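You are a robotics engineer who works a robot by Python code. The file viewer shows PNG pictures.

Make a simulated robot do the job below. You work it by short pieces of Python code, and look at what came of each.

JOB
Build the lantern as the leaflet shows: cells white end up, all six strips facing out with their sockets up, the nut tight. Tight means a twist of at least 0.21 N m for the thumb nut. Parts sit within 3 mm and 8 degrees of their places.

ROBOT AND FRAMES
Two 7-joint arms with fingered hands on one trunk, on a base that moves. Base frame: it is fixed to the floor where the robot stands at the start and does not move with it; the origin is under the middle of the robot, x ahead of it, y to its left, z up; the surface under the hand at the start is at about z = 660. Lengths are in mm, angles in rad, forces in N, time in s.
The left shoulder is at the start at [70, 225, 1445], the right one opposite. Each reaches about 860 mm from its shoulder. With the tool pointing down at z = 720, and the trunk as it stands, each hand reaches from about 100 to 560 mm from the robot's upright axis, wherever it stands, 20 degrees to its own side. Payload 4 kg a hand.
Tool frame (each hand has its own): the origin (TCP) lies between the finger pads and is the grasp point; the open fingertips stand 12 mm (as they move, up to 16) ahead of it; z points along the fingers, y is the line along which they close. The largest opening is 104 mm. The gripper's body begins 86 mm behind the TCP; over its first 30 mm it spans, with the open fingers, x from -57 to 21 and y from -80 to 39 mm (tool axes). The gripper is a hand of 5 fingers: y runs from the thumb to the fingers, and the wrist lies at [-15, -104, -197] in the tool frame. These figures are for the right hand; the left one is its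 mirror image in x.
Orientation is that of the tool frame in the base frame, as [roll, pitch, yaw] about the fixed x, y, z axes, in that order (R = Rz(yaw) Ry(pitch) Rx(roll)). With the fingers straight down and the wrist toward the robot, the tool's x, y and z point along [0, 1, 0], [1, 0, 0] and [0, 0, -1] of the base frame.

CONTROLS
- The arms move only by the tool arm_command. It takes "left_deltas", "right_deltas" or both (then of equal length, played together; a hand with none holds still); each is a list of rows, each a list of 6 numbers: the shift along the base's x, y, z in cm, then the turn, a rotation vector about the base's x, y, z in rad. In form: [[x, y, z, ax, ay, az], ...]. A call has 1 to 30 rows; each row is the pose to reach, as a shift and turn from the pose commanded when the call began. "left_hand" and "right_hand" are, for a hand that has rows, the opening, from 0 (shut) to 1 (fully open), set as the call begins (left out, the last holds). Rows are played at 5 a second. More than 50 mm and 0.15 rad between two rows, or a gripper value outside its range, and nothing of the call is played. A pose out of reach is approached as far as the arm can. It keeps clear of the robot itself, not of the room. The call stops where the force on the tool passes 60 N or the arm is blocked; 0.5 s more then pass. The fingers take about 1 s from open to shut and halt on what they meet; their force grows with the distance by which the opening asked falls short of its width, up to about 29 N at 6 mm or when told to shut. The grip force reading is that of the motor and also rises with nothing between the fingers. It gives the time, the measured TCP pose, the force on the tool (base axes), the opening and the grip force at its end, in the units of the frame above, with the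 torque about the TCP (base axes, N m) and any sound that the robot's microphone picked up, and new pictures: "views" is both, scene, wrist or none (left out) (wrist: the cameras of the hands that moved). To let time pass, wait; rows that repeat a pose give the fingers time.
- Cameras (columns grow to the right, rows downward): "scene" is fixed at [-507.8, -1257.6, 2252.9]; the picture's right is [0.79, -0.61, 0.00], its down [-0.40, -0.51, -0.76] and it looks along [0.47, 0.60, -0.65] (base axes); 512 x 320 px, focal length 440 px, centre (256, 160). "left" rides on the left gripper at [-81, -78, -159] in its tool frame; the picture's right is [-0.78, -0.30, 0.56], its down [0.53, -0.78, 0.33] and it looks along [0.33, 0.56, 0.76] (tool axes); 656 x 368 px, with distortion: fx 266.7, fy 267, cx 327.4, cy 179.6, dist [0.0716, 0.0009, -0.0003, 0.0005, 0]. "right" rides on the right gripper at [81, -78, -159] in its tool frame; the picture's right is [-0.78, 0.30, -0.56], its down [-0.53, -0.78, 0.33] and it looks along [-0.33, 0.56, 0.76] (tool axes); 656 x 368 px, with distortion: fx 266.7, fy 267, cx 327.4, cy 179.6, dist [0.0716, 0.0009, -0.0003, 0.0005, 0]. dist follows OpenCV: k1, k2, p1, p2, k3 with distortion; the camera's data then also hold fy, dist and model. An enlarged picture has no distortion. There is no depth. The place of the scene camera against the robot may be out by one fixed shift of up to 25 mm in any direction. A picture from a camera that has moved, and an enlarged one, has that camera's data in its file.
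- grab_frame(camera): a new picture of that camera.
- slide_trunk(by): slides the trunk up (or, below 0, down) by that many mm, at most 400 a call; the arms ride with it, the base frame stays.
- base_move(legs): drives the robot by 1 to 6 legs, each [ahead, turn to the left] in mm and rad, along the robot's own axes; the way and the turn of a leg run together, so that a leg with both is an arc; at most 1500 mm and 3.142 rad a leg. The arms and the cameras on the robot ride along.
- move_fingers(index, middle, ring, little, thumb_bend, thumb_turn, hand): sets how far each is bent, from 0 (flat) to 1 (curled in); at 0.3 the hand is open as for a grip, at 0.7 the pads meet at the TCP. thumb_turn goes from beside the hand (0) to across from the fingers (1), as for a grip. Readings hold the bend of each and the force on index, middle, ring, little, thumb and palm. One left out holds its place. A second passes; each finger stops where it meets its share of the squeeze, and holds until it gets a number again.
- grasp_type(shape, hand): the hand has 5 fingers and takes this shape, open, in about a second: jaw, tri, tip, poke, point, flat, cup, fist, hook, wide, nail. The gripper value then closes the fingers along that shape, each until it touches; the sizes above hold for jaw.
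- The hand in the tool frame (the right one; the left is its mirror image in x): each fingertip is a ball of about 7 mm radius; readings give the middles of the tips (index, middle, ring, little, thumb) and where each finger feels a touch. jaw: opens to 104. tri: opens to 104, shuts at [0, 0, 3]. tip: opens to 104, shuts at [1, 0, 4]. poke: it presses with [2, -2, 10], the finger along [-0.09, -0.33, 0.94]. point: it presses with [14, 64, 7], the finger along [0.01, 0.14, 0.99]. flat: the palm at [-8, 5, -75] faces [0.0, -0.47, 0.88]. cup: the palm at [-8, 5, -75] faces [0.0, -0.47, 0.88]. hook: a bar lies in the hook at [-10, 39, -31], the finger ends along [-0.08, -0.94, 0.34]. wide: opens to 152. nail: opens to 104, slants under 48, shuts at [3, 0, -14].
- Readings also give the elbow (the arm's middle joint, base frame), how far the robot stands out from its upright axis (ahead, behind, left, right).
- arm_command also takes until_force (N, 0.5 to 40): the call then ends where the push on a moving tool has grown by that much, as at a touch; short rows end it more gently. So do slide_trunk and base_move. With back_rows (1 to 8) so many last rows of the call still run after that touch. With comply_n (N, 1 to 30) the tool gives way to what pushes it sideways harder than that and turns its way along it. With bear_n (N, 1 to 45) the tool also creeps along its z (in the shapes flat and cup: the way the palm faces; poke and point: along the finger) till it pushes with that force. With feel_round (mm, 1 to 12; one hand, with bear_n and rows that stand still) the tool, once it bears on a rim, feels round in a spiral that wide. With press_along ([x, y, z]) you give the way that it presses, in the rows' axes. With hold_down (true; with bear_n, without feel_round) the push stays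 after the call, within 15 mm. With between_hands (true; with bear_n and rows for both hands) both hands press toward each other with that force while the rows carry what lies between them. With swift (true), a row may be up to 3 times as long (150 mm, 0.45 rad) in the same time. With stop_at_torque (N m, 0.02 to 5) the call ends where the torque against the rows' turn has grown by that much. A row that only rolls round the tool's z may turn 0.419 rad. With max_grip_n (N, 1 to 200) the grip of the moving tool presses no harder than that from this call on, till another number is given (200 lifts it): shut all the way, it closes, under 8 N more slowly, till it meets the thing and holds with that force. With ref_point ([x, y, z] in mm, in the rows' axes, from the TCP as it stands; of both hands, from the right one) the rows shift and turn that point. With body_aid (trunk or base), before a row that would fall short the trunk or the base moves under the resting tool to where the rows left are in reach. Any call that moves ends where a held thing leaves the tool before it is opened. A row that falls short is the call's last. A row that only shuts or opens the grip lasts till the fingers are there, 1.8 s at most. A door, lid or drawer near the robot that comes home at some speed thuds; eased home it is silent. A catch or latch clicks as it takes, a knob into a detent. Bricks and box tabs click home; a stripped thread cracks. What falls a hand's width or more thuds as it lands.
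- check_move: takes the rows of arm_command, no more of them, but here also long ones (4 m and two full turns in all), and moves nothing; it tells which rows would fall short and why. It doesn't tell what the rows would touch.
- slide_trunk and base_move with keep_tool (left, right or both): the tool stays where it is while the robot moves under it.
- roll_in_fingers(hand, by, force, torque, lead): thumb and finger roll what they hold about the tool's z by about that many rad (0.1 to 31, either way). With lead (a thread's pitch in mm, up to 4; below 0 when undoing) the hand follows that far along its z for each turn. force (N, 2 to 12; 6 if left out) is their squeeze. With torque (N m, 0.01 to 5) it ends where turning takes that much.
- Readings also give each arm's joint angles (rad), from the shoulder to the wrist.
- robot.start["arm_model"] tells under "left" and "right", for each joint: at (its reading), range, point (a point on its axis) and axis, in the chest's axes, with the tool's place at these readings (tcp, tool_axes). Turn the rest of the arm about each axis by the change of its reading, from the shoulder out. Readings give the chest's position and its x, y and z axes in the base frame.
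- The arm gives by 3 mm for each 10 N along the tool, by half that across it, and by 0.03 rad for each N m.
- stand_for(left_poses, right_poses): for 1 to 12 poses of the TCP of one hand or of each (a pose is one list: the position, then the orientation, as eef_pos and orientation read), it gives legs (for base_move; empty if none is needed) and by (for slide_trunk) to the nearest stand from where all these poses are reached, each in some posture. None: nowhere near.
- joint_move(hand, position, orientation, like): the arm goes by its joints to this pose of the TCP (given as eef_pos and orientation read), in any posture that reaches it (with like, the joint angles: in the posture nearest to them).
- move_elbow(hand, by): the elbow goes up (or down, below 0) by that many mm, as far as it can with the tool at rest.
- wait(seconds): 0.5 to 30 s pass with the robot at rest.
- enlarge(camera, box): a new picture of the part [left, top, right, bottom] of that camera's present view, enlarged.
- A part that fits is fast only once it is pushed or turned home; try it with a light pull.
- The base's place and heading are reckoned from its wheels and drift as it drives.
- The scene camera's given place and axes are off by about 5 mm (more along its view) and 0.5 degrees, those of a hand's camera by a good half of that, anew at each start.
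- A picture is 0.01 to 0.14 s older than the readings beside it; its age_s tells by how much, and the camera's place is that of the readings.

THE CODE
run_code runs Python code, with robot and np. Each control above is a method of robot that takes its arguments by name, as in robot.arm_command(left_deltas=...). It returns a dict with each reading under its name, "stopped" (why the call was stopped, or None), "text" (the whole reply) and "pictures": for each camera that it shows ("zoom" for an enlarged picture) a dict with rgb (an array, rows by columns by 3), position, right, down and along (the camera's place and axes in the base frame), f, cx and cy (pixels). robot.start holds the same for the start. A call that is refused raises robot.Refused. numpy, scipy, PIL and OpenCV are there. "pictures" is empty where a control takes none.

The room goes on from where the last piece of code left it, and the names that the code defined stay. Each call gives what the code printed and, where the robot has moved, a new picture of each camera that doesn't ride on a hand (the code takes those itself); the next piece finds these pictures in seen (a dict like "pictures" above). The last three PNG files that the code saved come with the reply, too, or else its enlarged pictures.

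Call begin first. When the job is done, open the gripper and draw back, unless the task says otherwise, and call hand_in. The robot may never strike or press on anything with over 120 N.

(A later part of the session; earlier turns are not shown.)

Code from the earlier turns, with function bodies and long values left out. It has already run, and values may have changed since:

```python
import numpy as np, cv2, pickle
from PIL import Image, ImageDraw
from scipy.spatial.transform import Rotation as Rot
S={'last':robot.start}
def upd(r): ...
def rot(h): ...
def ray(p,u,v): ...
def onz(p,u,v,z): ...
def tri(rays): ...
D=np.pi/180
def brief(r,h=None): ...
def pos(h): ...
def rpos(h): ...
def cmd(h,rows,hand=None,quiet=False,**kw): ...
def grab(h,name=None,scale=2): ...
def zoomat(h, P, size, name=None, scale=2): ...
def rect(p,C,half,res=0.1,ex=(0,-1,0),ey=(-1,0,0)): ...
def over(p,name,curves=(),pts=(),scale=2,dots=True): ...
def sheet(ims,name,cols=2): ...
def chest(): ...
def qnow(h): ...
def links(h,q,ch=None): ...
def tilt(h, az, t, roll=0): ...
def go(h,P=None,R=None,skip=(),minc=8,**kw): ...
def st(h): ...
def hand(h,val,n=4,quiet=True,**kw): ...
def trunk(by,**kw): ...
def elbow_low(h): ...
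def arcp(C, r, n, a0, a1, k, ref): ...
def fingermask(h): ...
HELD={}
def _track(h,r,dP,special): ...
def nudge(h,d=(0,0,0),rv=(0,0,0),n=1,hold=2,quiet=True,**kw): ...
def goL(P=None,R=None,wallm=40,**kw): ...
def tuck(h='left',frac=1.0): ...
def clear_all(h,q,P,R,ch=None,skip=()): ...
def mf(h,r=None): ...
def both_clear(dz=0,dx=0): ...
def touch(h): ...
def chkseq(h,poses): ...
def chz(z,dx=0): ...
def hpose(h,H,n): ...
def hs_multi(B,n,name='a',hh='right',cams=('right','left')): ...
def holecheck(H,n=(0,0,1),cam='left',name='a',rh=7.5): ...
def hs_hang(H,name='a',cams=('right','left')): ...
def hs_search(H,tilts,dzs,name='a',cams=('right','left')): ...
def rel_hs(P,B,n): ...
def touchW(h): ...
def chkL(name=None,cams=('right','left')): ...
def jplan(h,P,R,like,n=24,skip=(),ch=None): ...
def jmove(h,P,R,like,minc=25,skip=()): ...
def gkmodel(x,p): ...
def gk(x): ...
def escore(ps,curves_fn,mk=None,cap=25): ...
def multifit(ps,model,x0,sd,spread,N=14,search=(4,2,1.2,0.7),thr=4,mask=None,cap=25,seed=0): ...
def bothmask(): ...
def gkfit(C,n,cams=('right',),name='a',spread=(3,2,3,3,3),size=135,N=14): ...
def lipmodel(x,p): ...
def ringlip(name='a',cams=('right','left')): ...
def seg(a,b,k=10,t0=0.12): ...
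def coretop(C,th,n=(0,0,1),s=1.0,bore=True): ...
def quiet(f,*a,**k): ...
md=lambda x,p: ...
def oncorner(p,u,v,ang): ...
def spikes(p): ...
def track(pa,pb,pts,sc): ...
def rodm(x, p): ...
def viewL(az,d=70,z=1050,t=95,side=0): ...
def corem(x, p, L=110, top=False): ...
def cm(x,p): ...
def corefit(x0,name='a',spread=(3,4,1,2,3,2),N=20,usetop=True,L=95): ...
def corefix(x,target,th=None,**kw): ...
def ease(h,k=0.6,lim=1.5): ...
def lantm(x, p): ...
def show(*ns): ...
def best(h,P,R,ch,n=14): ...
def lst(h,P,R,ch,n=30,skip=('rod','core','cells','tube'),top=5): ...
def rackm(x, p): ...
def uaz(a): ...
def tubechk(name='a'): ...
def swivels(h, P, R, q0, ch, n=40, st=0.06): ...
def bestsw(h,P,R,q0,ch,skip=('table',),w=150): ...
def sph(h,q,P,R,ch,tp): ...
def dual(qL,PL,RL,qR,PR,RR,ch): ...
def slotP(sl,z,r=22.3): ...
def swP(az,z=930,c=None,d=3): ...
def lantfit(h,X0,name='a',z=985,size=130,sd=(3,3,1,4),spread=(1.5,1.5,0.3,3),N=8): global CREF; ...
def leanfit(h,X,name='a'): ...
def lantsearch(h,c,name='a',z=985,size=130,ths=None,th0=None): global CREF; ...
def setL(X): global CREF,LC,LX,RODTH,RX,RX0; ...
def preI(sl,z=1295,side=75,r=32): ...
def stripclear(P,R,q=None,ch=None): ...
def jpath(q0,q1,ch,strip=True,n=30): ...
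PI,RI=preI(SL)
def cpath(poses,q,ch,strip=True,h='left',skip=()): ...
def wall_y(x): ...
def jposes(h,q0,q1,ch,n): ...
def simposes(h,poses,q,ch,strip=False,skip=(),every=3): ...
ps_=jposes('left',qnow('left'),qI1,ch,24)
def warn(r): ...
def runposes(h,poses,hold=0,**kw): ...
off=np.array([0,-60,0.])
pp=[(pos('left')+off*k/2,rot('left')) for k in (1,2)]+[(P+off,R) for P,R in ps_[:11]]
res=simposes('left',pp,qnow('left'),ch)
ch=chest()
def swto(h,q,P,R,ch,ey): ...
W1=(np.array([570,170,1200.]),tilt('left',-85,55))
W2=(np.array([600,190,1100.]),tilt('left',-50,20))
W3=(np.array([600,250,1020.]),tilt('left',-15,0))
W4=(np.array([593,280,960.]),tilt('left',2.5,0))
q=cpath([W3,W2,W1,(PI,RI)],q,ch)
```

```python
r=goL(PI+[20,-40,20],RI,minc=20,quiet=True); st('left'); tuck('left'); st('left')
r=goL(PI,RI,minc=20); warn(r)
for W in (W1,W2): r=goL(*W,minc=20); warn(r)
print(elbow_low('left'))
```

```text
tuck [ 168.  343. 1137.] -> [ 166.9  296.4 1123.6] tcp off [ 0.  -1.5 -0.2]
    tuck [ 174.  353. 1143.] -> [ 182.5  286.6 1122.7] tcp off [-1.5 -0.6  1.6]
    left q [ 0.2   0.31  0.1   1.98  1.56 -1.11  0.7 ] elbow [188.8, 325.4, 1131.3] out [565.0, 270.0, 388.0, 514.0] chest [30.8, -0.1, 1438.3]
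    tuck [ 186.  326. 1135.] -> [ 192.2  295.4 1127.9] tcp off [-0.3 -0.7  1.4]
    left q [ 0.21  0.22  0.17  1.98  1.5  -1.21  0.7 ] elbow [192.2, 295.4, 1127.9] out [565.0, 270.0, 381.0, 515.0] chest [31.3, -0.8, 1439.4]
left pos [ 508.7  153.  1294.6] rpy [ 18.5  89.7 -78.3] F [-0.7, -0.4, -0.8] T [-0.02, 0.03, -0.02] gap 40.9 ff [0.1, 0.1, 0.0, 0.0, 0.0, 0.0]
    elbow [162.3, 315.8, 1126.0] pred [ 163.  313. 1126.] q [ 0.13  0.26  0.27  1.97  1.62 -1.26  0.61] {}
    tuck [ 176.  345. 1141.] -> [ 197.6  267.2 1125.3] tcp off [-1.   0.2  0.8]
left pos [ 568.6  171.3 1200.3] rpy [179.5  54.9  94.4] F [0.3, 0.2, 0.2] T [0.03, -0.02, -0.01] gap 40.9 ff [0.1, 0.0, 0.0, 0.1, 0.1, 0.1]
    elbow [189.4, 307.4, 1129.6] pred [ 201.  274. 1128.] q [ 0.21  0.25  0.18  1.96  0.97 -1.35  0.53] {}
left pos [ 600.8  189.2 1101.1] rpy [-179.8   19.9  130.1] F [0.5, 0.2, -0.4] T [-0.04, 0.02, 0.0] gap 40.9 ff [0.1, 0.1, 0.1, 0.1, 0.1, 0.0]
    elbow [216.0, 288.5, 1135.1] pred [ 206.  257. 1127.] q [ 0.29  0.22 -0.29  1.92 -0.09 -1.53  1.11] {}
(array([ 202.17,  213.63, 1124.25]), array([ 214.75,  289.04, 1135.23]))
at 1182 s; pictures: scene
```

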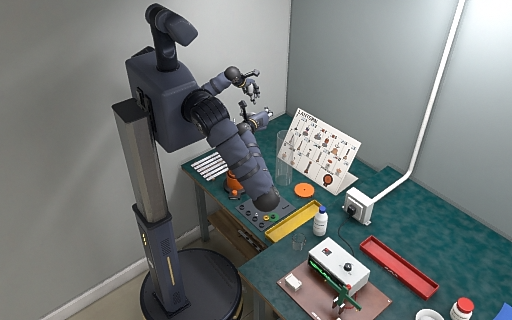

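```python
def elbow(h,by):
    r=upd(robot.move_elbow(hand=h,by=float(by))); _track(h,r,np.zeros(3),False); warn(r); st(h); return r
W4=(np.array([593,280,1010.]),tilt('left',2.5,0))
for W in (W3,W4): r=goL(*W,minc=20); warn(r)
print(elbow_low('left'))
qs=swivels('left',*W4,qnow('left'),chest(),n=60); print(max(links('left',k)[1][1] for k in qs))
elbow('left',30)
```

```text
left pos [ 600.8  250.3 1019.2] rpy [179.9   0.2 165. ] F [0.4, 0.0, -0.2] T [0.01, 0.02, 0.01] gap 40.9 ff [0.0, 0.0, 0.1, 0.1, 0.0, 0.0]
    elbow [273.9, 262.6, 1156.4] pred [ 268.  241. 1153.] q [ 0.49  0.15 -0.4   1.42 -0.35 -1.84  1.52] {}
left pos [ 592.4  279.5 1010.4] rpy [ 179.7   -0.1 -177.4] F [0.3, 0.1, 0.2] T [0.03, 0.04, 0.02] gap 40.9 ff [0.0, 0.0, 0.0, 0.0, 0.0, 0.0]
    elbow [288.2, 253.9, 1165.7] pred [ 285.  253. 1165.] q [ 0.54  0.12 -0.33  1.28 -0.39 -1.93  1.72] {}
(array([ 278.31,  205.48, 1159.96]), array([ 286.84,  255.55, 1166.72]))
373.83904935024594
    left q [ 0.64  0.31 -0.66  1.29 -0.   -1.97  1.97] elbow [303.8, 310.2, 1194.9] out [600.0, 270.0, 394.0, 514.0] chest [30.3, -0.6, 1438.8]
at 1186 s; pictures: scene
```

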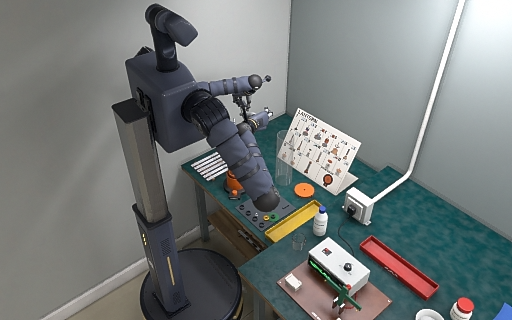

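```python
W4=(np.array([593,270,965.]),tilt('left',2.5,0))
r=goL(*W4,minc=20); warn(r)
qs=swivels('left',*W4,qnow('left'),chest(),n=60); print(max(links('left',k)[1][1] for k in qs))
for i in range(3):
    r=elbow('left',50)
    if r['stands out'][2]>452: break
both_clear(-240)
```

```text
left pos [593.6 269.6 964.6] rpy [-180.     0.2 -177.4] F [1.4, -0.4, 0.0] T [-0.01, 0.01, -0.01] gap 40.9 ff [0.0, 0.0, 0.0, 0.0, 0.0, 0.0]
    elbow [303.9, 293.9, 1183.0] pred [ 302.  297. 1186.] q [ 0.61  0.26 -0.66  1.16 -0.03 -1.85  2.  ] {}
350.562911236812
    left q [ 0.82  0.41 -1.13  1.16  0.43 -1.8   2.27] elbow [334.5, 339.7, 1233.4] out [605.0, 270.0, 422.0, 514.0] chest [30.4, -0.5, 1438.9]
    left q [ 1.04  0.46 -1.55  1.16  0.78 -1.68  2.45] elbow [367.7, 350.4, 1283.6] out [605.0, 270.0, 423.0, 514.0] chest [30.4, -0.6, 1438.9]
    left q [ 1.23  0.44 -1.9   1.16  1.05 -1.53  2.56] elbow [389.1, 341.2, 1326.5] out [605.0, 270.0, 425.0, 514.0] chest [30.0, -1.9, 1439.9]
left {'rod': 70, 'tube': 66, 'base': 86, 'core': 50, 'table': 50, 'wall': 53} [array([ 390.,  342., 1090.]), array([583., 164., 924.])]
right {'core': 89} [array([ 164., -441.,  956.]), array([ 274., -157., 1015.])]
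at 1190 s; pictures: scene
```

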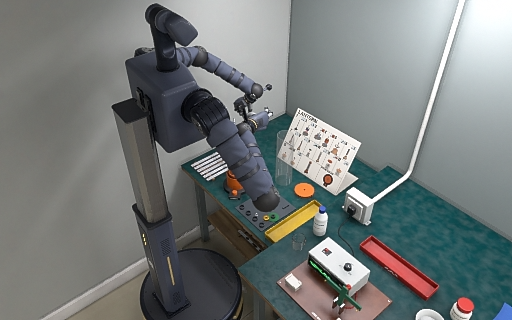

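```python
hand('left',0.2,4,max_grip_n=8); print(S['last']['left_fingertips'])
r=trunk(-245); warn(r)
pl=zoomat('left',np.array([580,275,680.]),110,'a')
pr=zoomat('right',np.array([590,275,690.]),130,'b')
grab('left','c');
```

```text
[[-9.0, 18.0, 4.1], [9.3, 17.7, 4.9], [24.5, -7.1, -56.0], [36.5, -8.0, -62.8], [-0.2, -18.1, 3.0]]
left pos [593.8 269.3 721.2] rpy [-179.6    0.  -177.5] F [1.3, -0.6, -0.6] T [0.03, 0.0, 0.02] gap 21.3 ff [0.0, 0.0, 0.0, 0.0, 0.0, 0.1]
right pos [438.1 -12.5 956. ] rpy [-179.6  -70.    69.2] F [-0.6, -0.5, 0.0] T [0.03, 0.02, -0.01] gap 94.1 ff [0.1, 0.1, 0.0, 0.1, 0.0, 0.0]
   chest [29.7, -1.4, 1194.7] [-689.0, 251.0]
at 1195 s; pictures: scene, a.png, b.png, c.png
```

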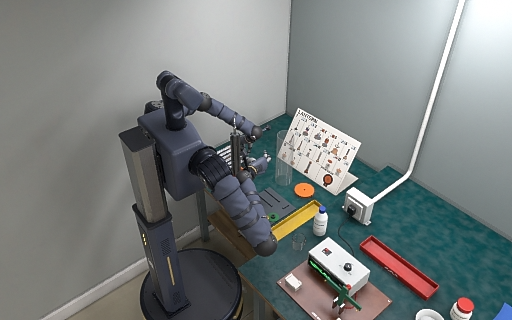

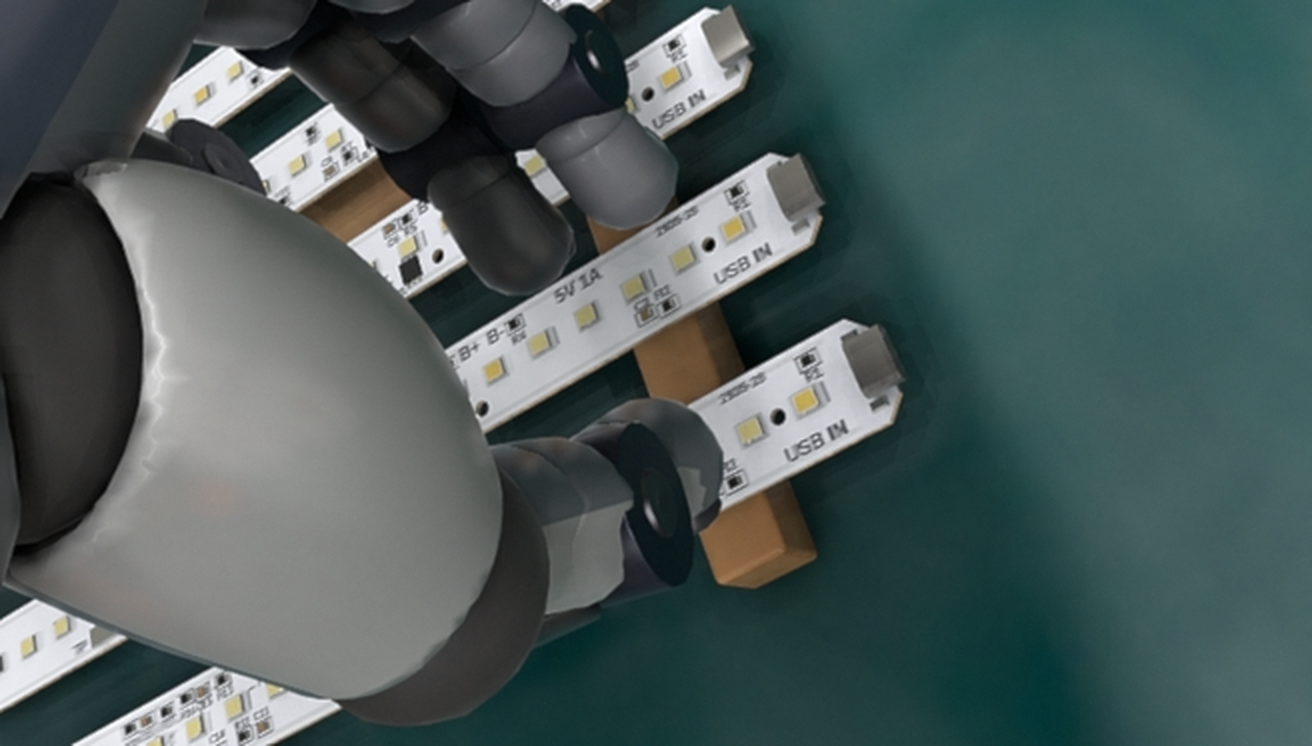

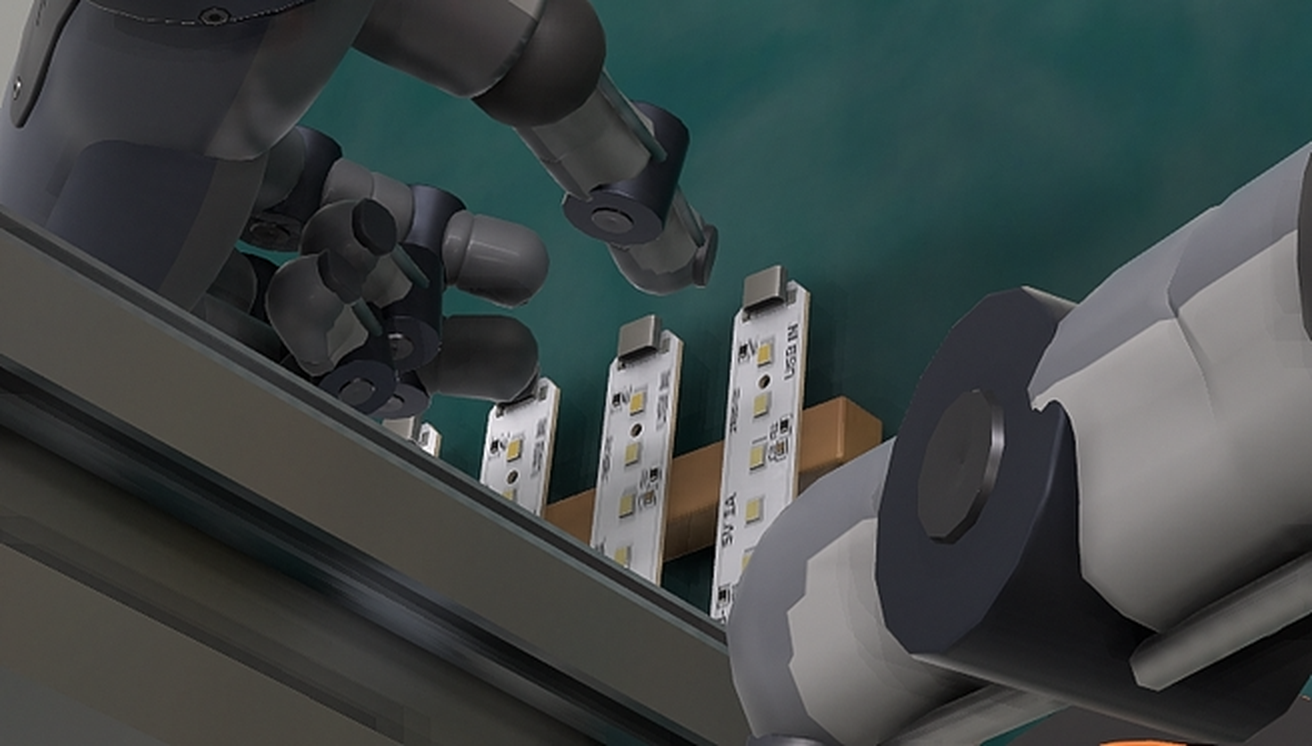

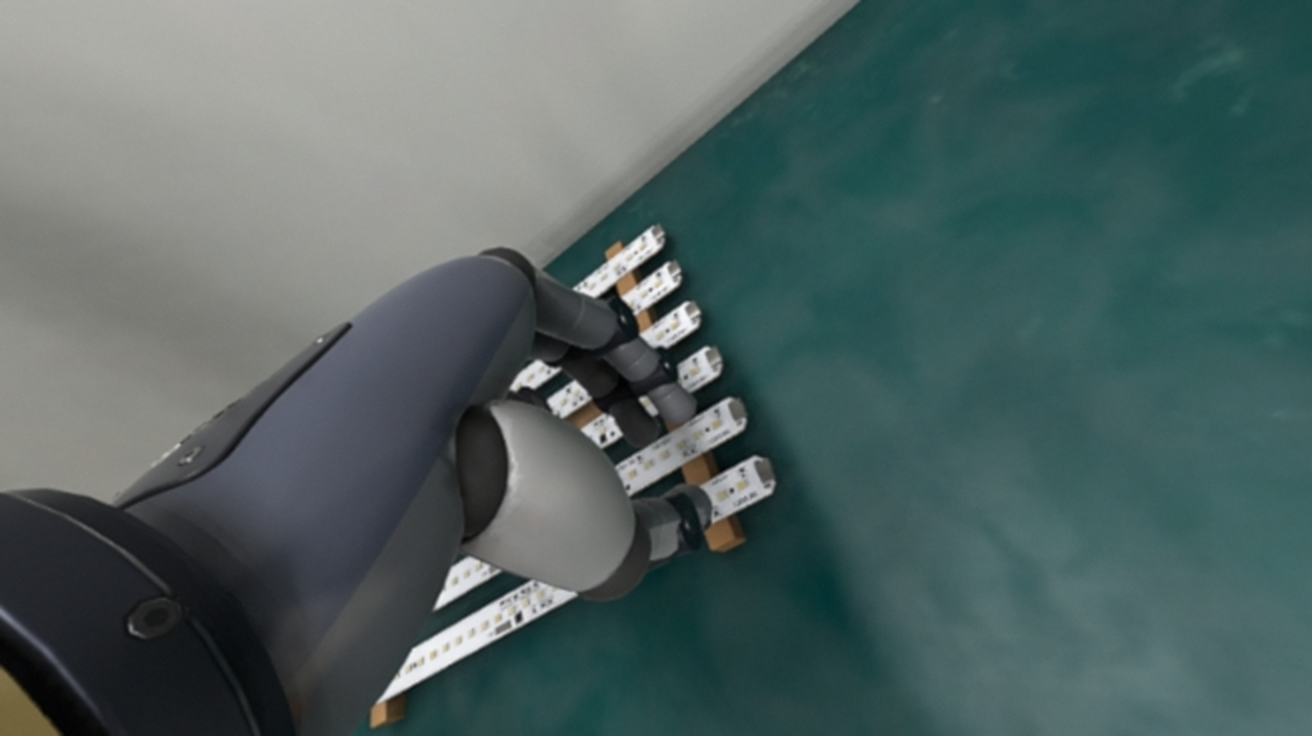

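```python
for a,b in (((778,417),(765,382)),((709,244),(636,430)),((647,94),(513,477)),((892,425),(811,291)),((755,567),(843,396))):
    print(tri([ray(pl,a[0]/2,a[1]/2),ray(pr,b[0]/2,b[1]/2)]))
zs=672.3
for nm,a in (('hole',(778,417)),('cornerA',(845,320)),('cornerB',(892,422)),('end',(898,392)),('edgeL',(690,405)),('edgeR',(725,507)),('n edge',(810,243)),('n edge2',(490,428))): print(nm,onz(pl,a[0]/2,a[1]/2,zs))
for nm,a in (('rail far',(698,313)),('rail far2',(728,385)),('rail near',(635,350)),('railend',(787,552)),('railend2',(717,582))): print(nm,onz(pl,a[0]/2,a[1]/2,zs-1.6))
im=rect(pl,np.array([590,275,zs]),(40,40),res=0.1); Image.fromarray(im).save('a.png')
```

```text
(array([593.25, 263.97, 673.69]), [0.28577954081177037, 0.28577954081166745])
(array([592.13, 292.91, 673.85]), [0.2130722950180765, 0.2130722950180552])
(array([590.75, 321.57, 674.04]), [0.30924552798357247, 0.3092455279835607])
(array([608.56, 256.22, 672.96]), [0.4186923414948891, 0.4186923414948695])
(array([583.99, 244.9 , 676.1 ]), [1.111332819709773, 1.111332819709789])
hole [592.53 264.69 672.3 ]
cornerA [607.37 273.23 672.3 ]
cornerB [608.26 257.17 672.3 ]
end [610.69 260.57 672.3 ]
edgeL [579.77 272.12 672.3 ]
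edgeR [580.05 256.16 672.3 ]
n edge [606.71 286.24 672.3 ]
n edge2 [544.39 283.53 672.3 ]
rail far [585.17 285.26 670.7 ]
rail far2 [586.02 272.86 670.7 ]
rail near [572.92 284.63 670.7 ]
railend [586.29 247.29 670.7 ]
railend2 [574.42 247.39 670.7 ]
at 1195 s; pictures: a.png
```

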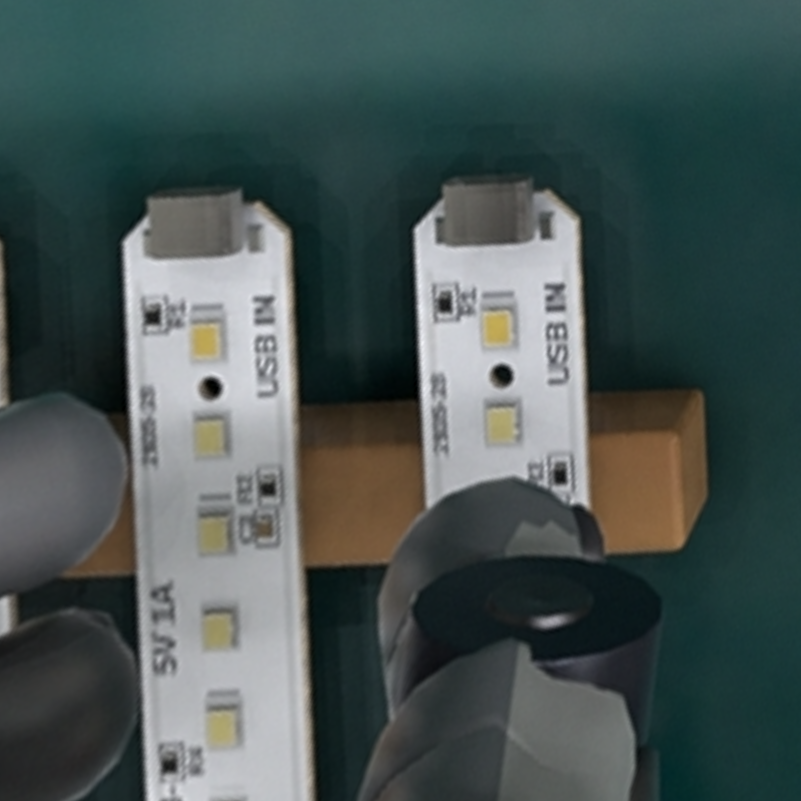

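```python
ZS=673.6
def stripm_flat(x,p,a0=-200):
    u=np.array([np.cos(x[3]*D),np.sin(x[3]*D),0]); v=np.array([-u[1],u[0],0]); c=np.array(x[:3]); f=lambda a,w: c+u*a+v*w
    out=[]
    for s in (-1,1): out+=[seg(f(-20,8*s),f(15,8*s),22,0.02),seg(f(-110,8*s),f(-20,8*s),22,0.02),seg(f(a0-60,8*s),f(-110,8*s),22,0.02)]
    out+=[seg(f(15.3,8),f(18,5.3),5),seg(f(15.3,-8),f(18,-5.3),5),arcp(c,1.15,np.array([0,0,1.]),0,340,12,p['position'])]
    return out
def handmask(h):
    fm=fingermask(h); P,R=pos(h),rot(h); s=1 if h=='right' else -1
    B=[((0,-45,-75),27),((0,20,-80),25),((-35*s,20,-80),25),((-15*s,-25,-105),41),((-15*s,-60,-145),44),((-25*s,-7,-56),12),((-36*s,-8,-62),12),((-25*s,20,-45),14),((-38*s,20,-50),14)]
    Cs=P+np.array([b[0] for b in B],float)@R.T; rs=np.array([b[1] for b in B])
    def m(p,X):
        o=p['position']; d=X-o; L=np.linalg.norm(d,axis=1); d=d/L[:,None]; v=Cs-o; t=d@v.T
        dist=np.sqrt(np.maximum((v*v).sum(1)[None]-t*t,0)); return fm(p,X)|((dist<rs[None])&(t<L[:,None]+3)&(t>0)).any(1)
    return m
def flatfit(x0,name='a',right=True,zsd=0.7):
    x0=np.array(x0,float); u=uaz(x0[3])
    ps=[zoomat('left',x0[:3]-u*15,75),zoomat('left',x0[:3]-u*200,110)]
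    x=multifit(ps,stripm_flat,x0,[3,3,zsd,2],[1,1,0,0.3],N=6,search=(2,1,0.6),thr=25,mask=handmask('left'),cap=80)
    if name: sheet([over(p,None,stripm_flat(x,p),scale=1.4) for p in ps],name)
    return x
def gripP(x,a,w=0,z=None):
    u=uaz(x[3]); v=np.array([-u[1],u[0],0]); P=np.array(x[:3])+u*a+v*w; P[2]=x[2]+2.8 if z is None else z; return P,tilt('left',x[3],0)
hand('left',0.17,3); print(S['last']['left_fingertips'])
SX=np.array([593.1,264.2,ZS,2.6])
go('left',*gripP(SX,-36,-1.8,z=698),skip=('table',),minc=20,hold=2,step=12)
SX=flatfit(SX); print(SX)
```

```text
[[-9.2, 16.3, 3.8], [8.1, 16.2, 3.8], [24.3, -6.6, -55.1], [36.5, -8.0, -62.8], [0.1, -16.5, 2.7]]
left pos [556.7 260.7 698.3] rpy [ 179.8   -0.1 -177.4] F [0.0, -0.3, -0.6] T [-0.03, 0.0, -0.01] gap 18.5 ff [0.0, 0.0, 0.0, 0.0, 0.0, 0.1]
    elbow [384.4, 343.8, 1072.9] pred [ 383.  349. 1075.] q [ 1.18  0.45 -1.93  1.26  1.02 -1.54  2.67] {'core': 29}
   scores [6421, 6421, 6419, 5038, 5027, 5014]
   edgefit [592.11 264.02 674.52   2.43] inl [21, 0, 0, 22, 11, 0, 5, 5, 12, 0, 0, 0, 0, 0, 0, 0, 0, 0]
[592.11 264.02 674.52   2.43]
at 1198 s; pictures: scene, a.png
```

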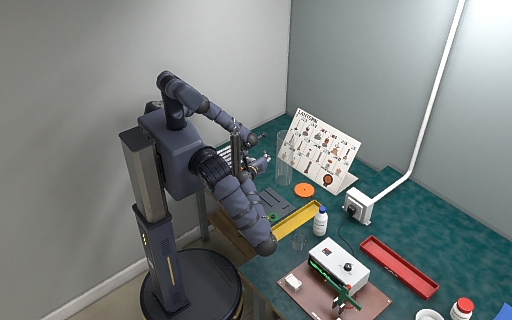

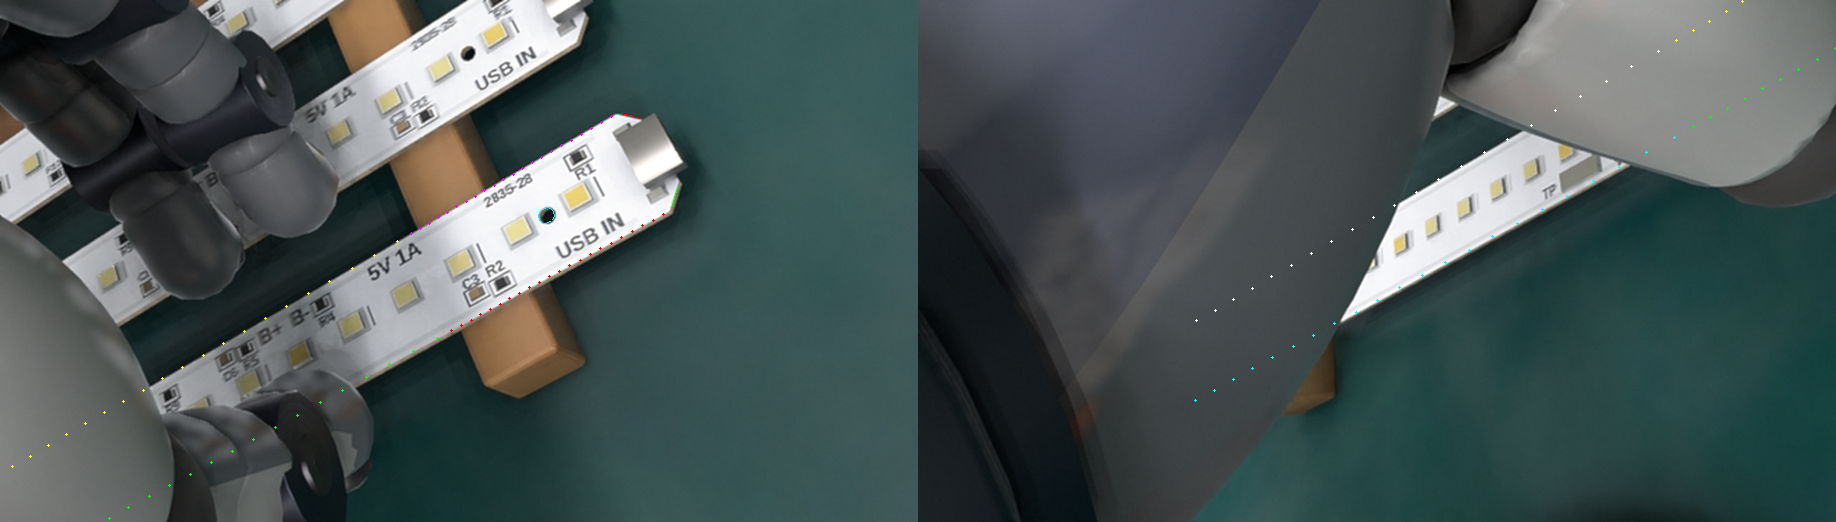

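```python
ZS=674.0; SX=np.array([592.3,263.8,ZS,2.45])
P,R=gripP(SX,-36,-1.8,z=686)
go('left',P,R,skip=('table',),minc=20,hold=2,step=6,quiet=True)
print(rpos('left')-P)
r=nudge('left',np.r_[(P-rpos('left'))[:2],-9.5],n=6,hold=0,until_force=2); print(r['stopped']); upd(robot.wait(seconds=0.5)); brief(S['last'],'left'); print(S['last']['left_touch'],S['last']['left_fingertips'])
x=flatfit(SX); 
pr=zoomat('right',np.array([570,270,680.]),90,'b')
```

```text
[ 0.49  0.04 -0.8 ]
None
left pos [556.9 259.2 677.5] rpy [ 179.8   -0.1 -177.4] F [1.1, 0.4, 1.3] T [-0.02, 0.03, 0.02] gap 18.5 ff [0.1, 0.2, 0.0, 0.1, 0.1, 0.0]
Traceback (most recent call last):
  File "code281", line 5, in <module>
    r=nudge('left',np.r_[(P-rpos('left'))[:2],-9.5],n=6,hold=0,until_force=2); print(r['stopped']); upd(robot.wait(seconds=0.5)); brief(S['last'],'left'); print(S['last']['left_touch'],S['last']['left_fingertips'])
                                                                                                                                                                 ~~~~~~~~~^^^^^^^^^^^^^^
KeyError: 'left_touch'
at 1201 s; pictures: scene
```

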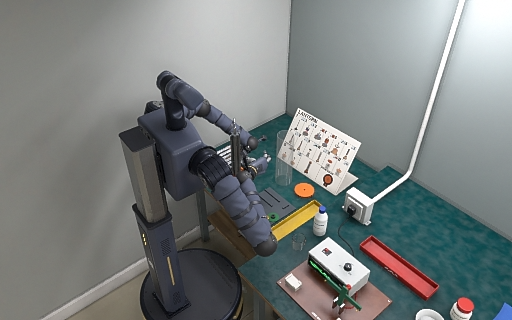

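```python
print(S['last']['left_fingertips'],mf('left'))
x=flatfit(SX); 
pr=zoomat('right',np.array([570,270,680.]),90,'b')
```

```text
[[-9.2, 16.3, 3.8], [8.1, 16.2, 3.8], [24.3, -6.6, -55.1], [36.5, -8.0, -62.8], [0.3, -17.1, 3.1]] [0.37 0.29 0.63]
   scores [6148, 1784, 1472, 1340, 1191, 989]
   edgefit [592.86 260.85 674.42   1.64] inl [22, 3, 0, 22, 8, 0, 5, 5, 12, 0, 0, 0, 0, 0, 0, 0, 0, 0]
at 1201 s; pictures: a.png, b.png
```

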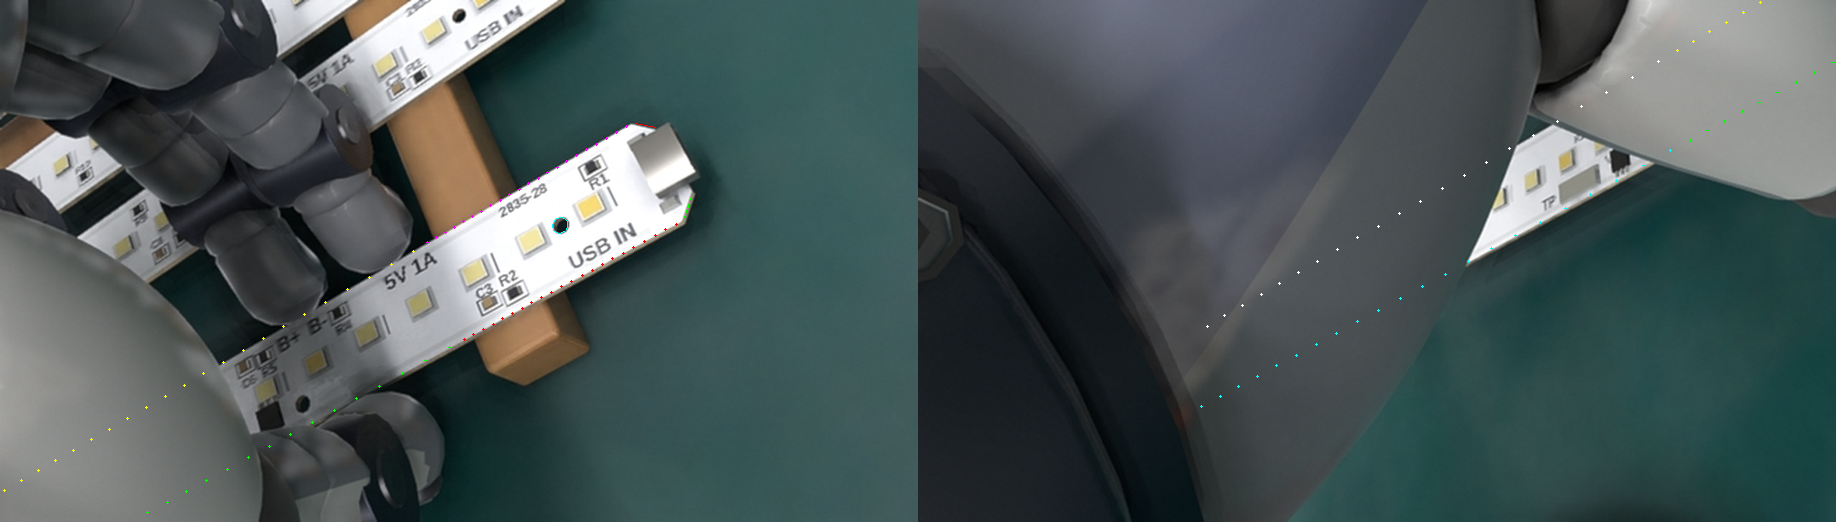

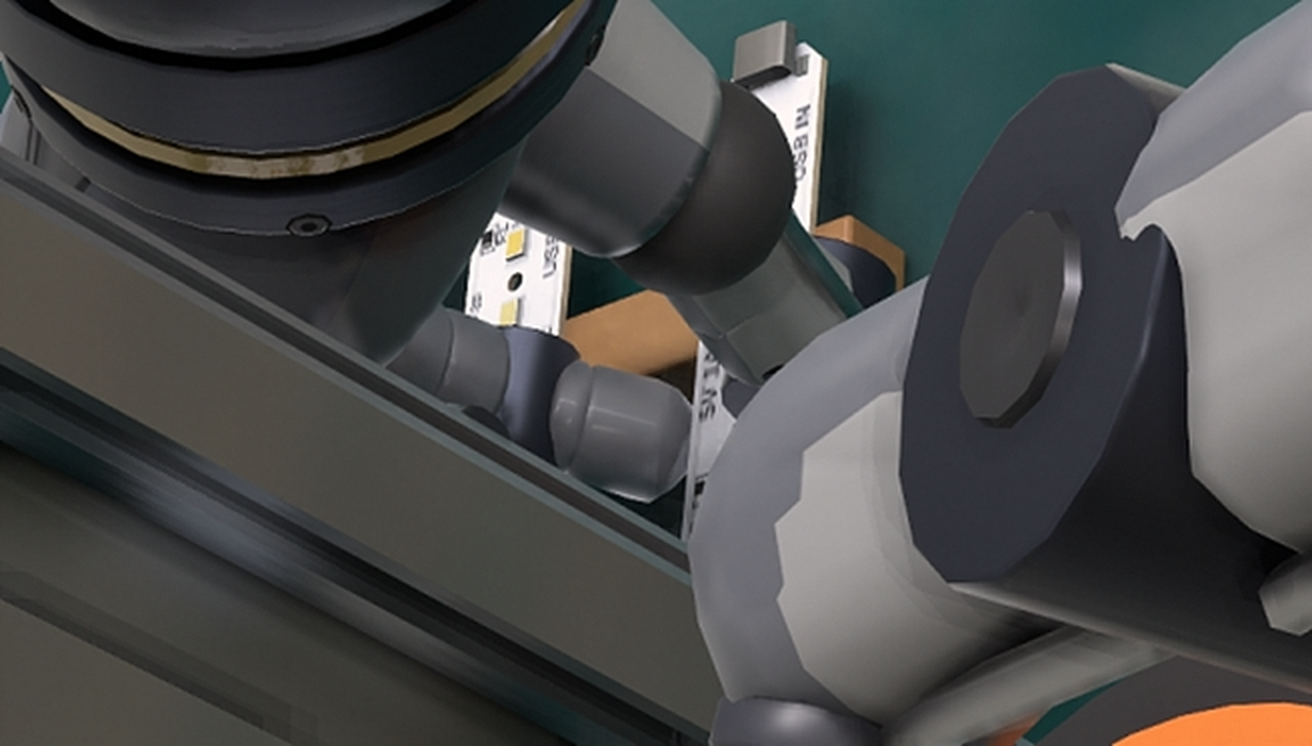

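```python
def tch(h='left'): 
    r=S['last']; print('   tips',r[h+'_fingertips'][:2],r[h+'_fingertips'][4],'touch',r.get(h+'_touch'),'ff',r[h+'_finger forces'])
nudge('left',(0,0.5,-0.6),n=1,hold=1)
r=hand('left',0,8,max_grip_n=8); brief(r,'left'); tch()
def stripm(x,p,parts='all'):
    # x: hole xyz, rotation vector (deg) on top of SR0 (columns: along, across, normal)
    Q=Rot.from_rotvec(np.array(x[3:6])*D).as_matrix()@SR0; u,v,n=Q.T; c=np.array(x[:3]); sgn=np.sign((p['position']-c)@n)
    f=lambda a,w: c+u*a+v*w-(n*1.6 if sgn<0 else 0)
    out=[]
    for s in (-1,1): out+=[seg(f(-20,8*s),f(15,8*s),22,0.02),seg(f(-110,8*s),f(-20,8*s),22,0.02),seg(f(-200,8*s),f(-110,8*s),22,0.02),seg(f(-SLEN,8*s),f(-200,8*s),22,0.02)]
    out+=[seg(f(15.3,8),f(18,5.3),5),seg(f(15.3,-8),f(18,-5.3),5),arcp(f(0,0),1.15,n,0,340,12,p['position']),seg(f(-SLEN,-8),f(-SLEN,8),8)]
    return out
SLEN=269.5
def frame(yaw): u=uaz(yaw); return np.array([u,[-u[1],u[0],0],[0,0,1.]]).T
def heldfit(C,Q,name='a',sd=(2,2,2,8,2,2),spread=(1,1,1,3,0.3,0.3),extra=()):
    global SR0; SR0=Q; u=Q[:,0]
    ps=[zoomat('left',C-u*12,65),zoomat('left',C-u*170,100)]+list(extra)
    x=multifit(ps,stripm,[*C,0,0,0],sd,spread,N=8,search=(2,1,0.6),thr=25,mask=lambda p,X: handmask('left')(p,X)|handmask('right')(p,X),cap=80)
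    if name: sheet([over(p,None,stripm(x,p),scale=1.4) for p in ps],name)
    Q=Rot.from_rotvec(x[3:6]*D).as_matrix()@SR0; R=rot('left'); Qt=R.T@Q
    print('   hole in tool',R.T@(x[:3]-rpos('left')),'u',Qt[:,0].round(3),'roll',round(np.degrees(np.arcsin(Qt[2,1])),1)); return x[:3],Q
C,Q=heldfit(x[:3],frame(x[3]))
```

```text
left pos [557.5 261.  676.8] rpy [ 179.8   -0.1 -177.4] F [-0.9, 0.1, -1.4] T [-0.04, 0.01, 0.01] gap 13.5 ff [3.3, 3.6, 0.1, 0.0, 6.7, 0.1]
   tips [[-8.9, 13.0, 4.6], [7.7, 13.2, 4.1]] [-0.4, -13.4, 2.1] touch [[-7.9, 7.9, 3.3], [8.3, 7.8, 3.4], None, None, [0.1, -8.3, 3.4]] ff [3.3, 3.6, 0.1, 0.0, 6.7, 0.1]
   scores [5769, 5727, 5726, 5724, 5723, 5722]
   edgefit [591.96 263.06 671.77   0.45  -0.45   0.3 ] inl [22, 2, 0, 0, 22, 4, 0, 0, 5, 5, 12, 0, 0, 0, 0, 0, 0, 0, 0, 0, 0, 0, 0, 0]
   hole in tool [-34.52   0.46   4.99] u [-1.   -0.01 -0.01] roll -0.2
at 1204 s; pictures: scene, a.png
```

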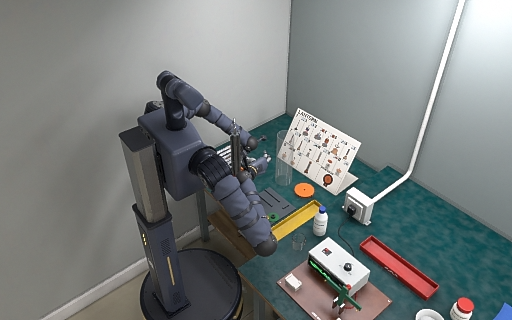

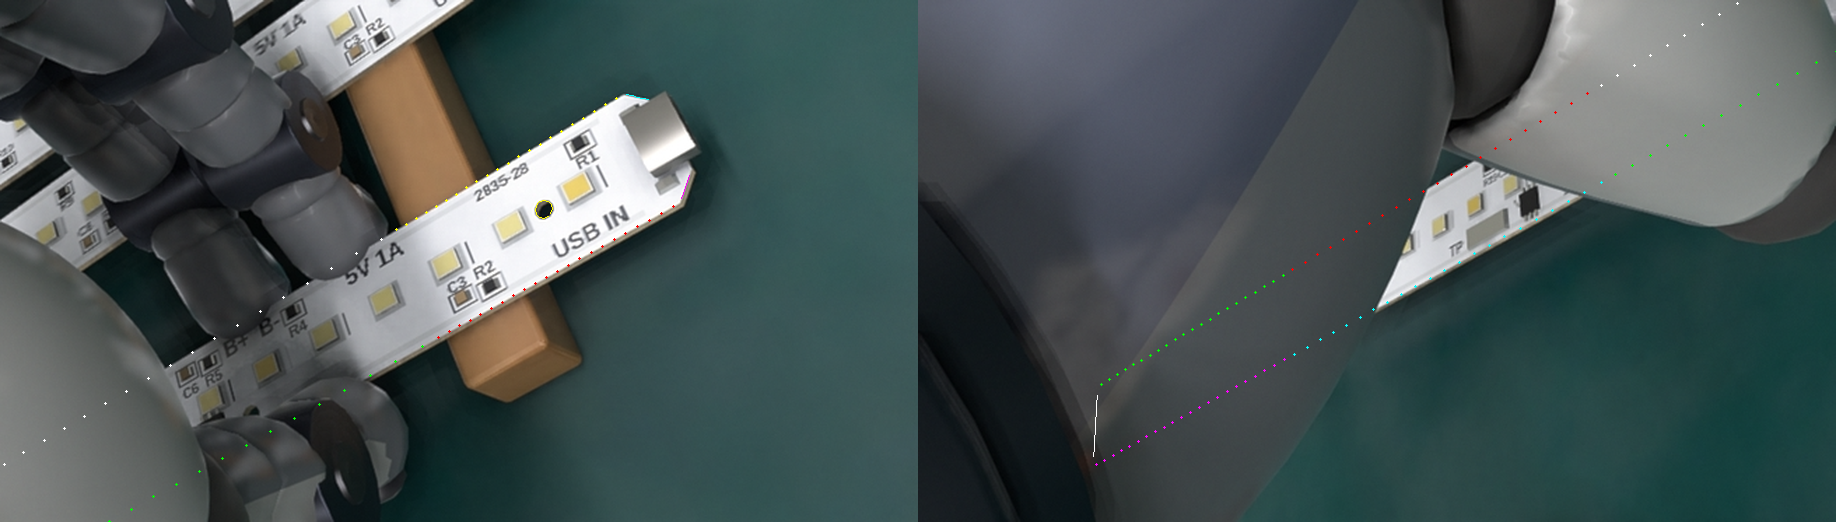

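```python
def handmask(h):
    fm=fingermask(h); P,R=pos(h),rot(h); s=1 if h=='right' else -1
    B=[((0,20,-80),22),((-35*s,20,-80),20),((-15*s,-25,-105),33),((-15*s,-60,-145),36),((-25*s,-7,-56),9),((-36*s,-8,-62),9)]
    Cs=P+np.array([b[0] for b in B],float)@R.T; rs=np.array([b[1] for b in B])
    def m(p,X):
        o=p['position']; d=X-o; L=np.linalg.norm(d,axis=1); d=d/L[:,None]; v=Cs-o; t=d@v.T
        dist=np.sqrt(np.maximum((v*v).sum(1)[None]-t*t,0)); return fm(p,X)|((dist<rs[None])&(t<L[:,None]+3)&(t>0)).any(1)
    return m
def keep(C,Q): HELD['strip']=(rot('left').T@(C-rpos('left')),rot('left').T@Q)
def where(): a,B=HELD['strip']; return rpos('left')+rot('left')@a, rot('left')@B
keep(C,Q)
r=nudge('left',(0,0,16),n=5,hold=3); brief(r,'left'); tch()
C,Q=heldfit(*where()); keep(C,Q)
s1=zoomat('scene',np.array([400,260,680.])-[4,23,0],260,'b')
grab('right','c');
```

```text
left pos [558.  261.5 691.5] rpy [ 179.8   -0.1 -177.4] F [0.0, -0.3, -0.3] T [-0.02, -0.03, 0.03] gap 13.5 ff [3.2, 3.5, 0.1, 0.0, 6.7, 0.1]
   tips [[-8.9, 13.0, 4.6], [7.7, 13.2, 4.1]] [-0.4, -13.4, 2.1] touch [[-8.7, 7.8, 4.3], [7.9, 7.4, 3.0], None, None, [-0.1, -8.4, 2.6]] ff [3.2, 3.5, 0.1, 0.0, 6.7, 0.1]
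   scores [5757, 4361, 4356, 4294, 4274, 4257]
   edgefit [592.48 262.3  690.99   3.4   -2.23   0.66] inl [22, 2, 0, 0, 22, 4, 0, 0, 5, 5, 9, 0, 0, 0, 0, 0, 0, 0, 0, 0, 0, 0, 0, 0]
   hole in tool [-34.49  -0.78   0.47] u [-1.   -0.   -0.05] roll -3.5
at 1205 s; pictures: scene, a.png, b.png, c.png
```

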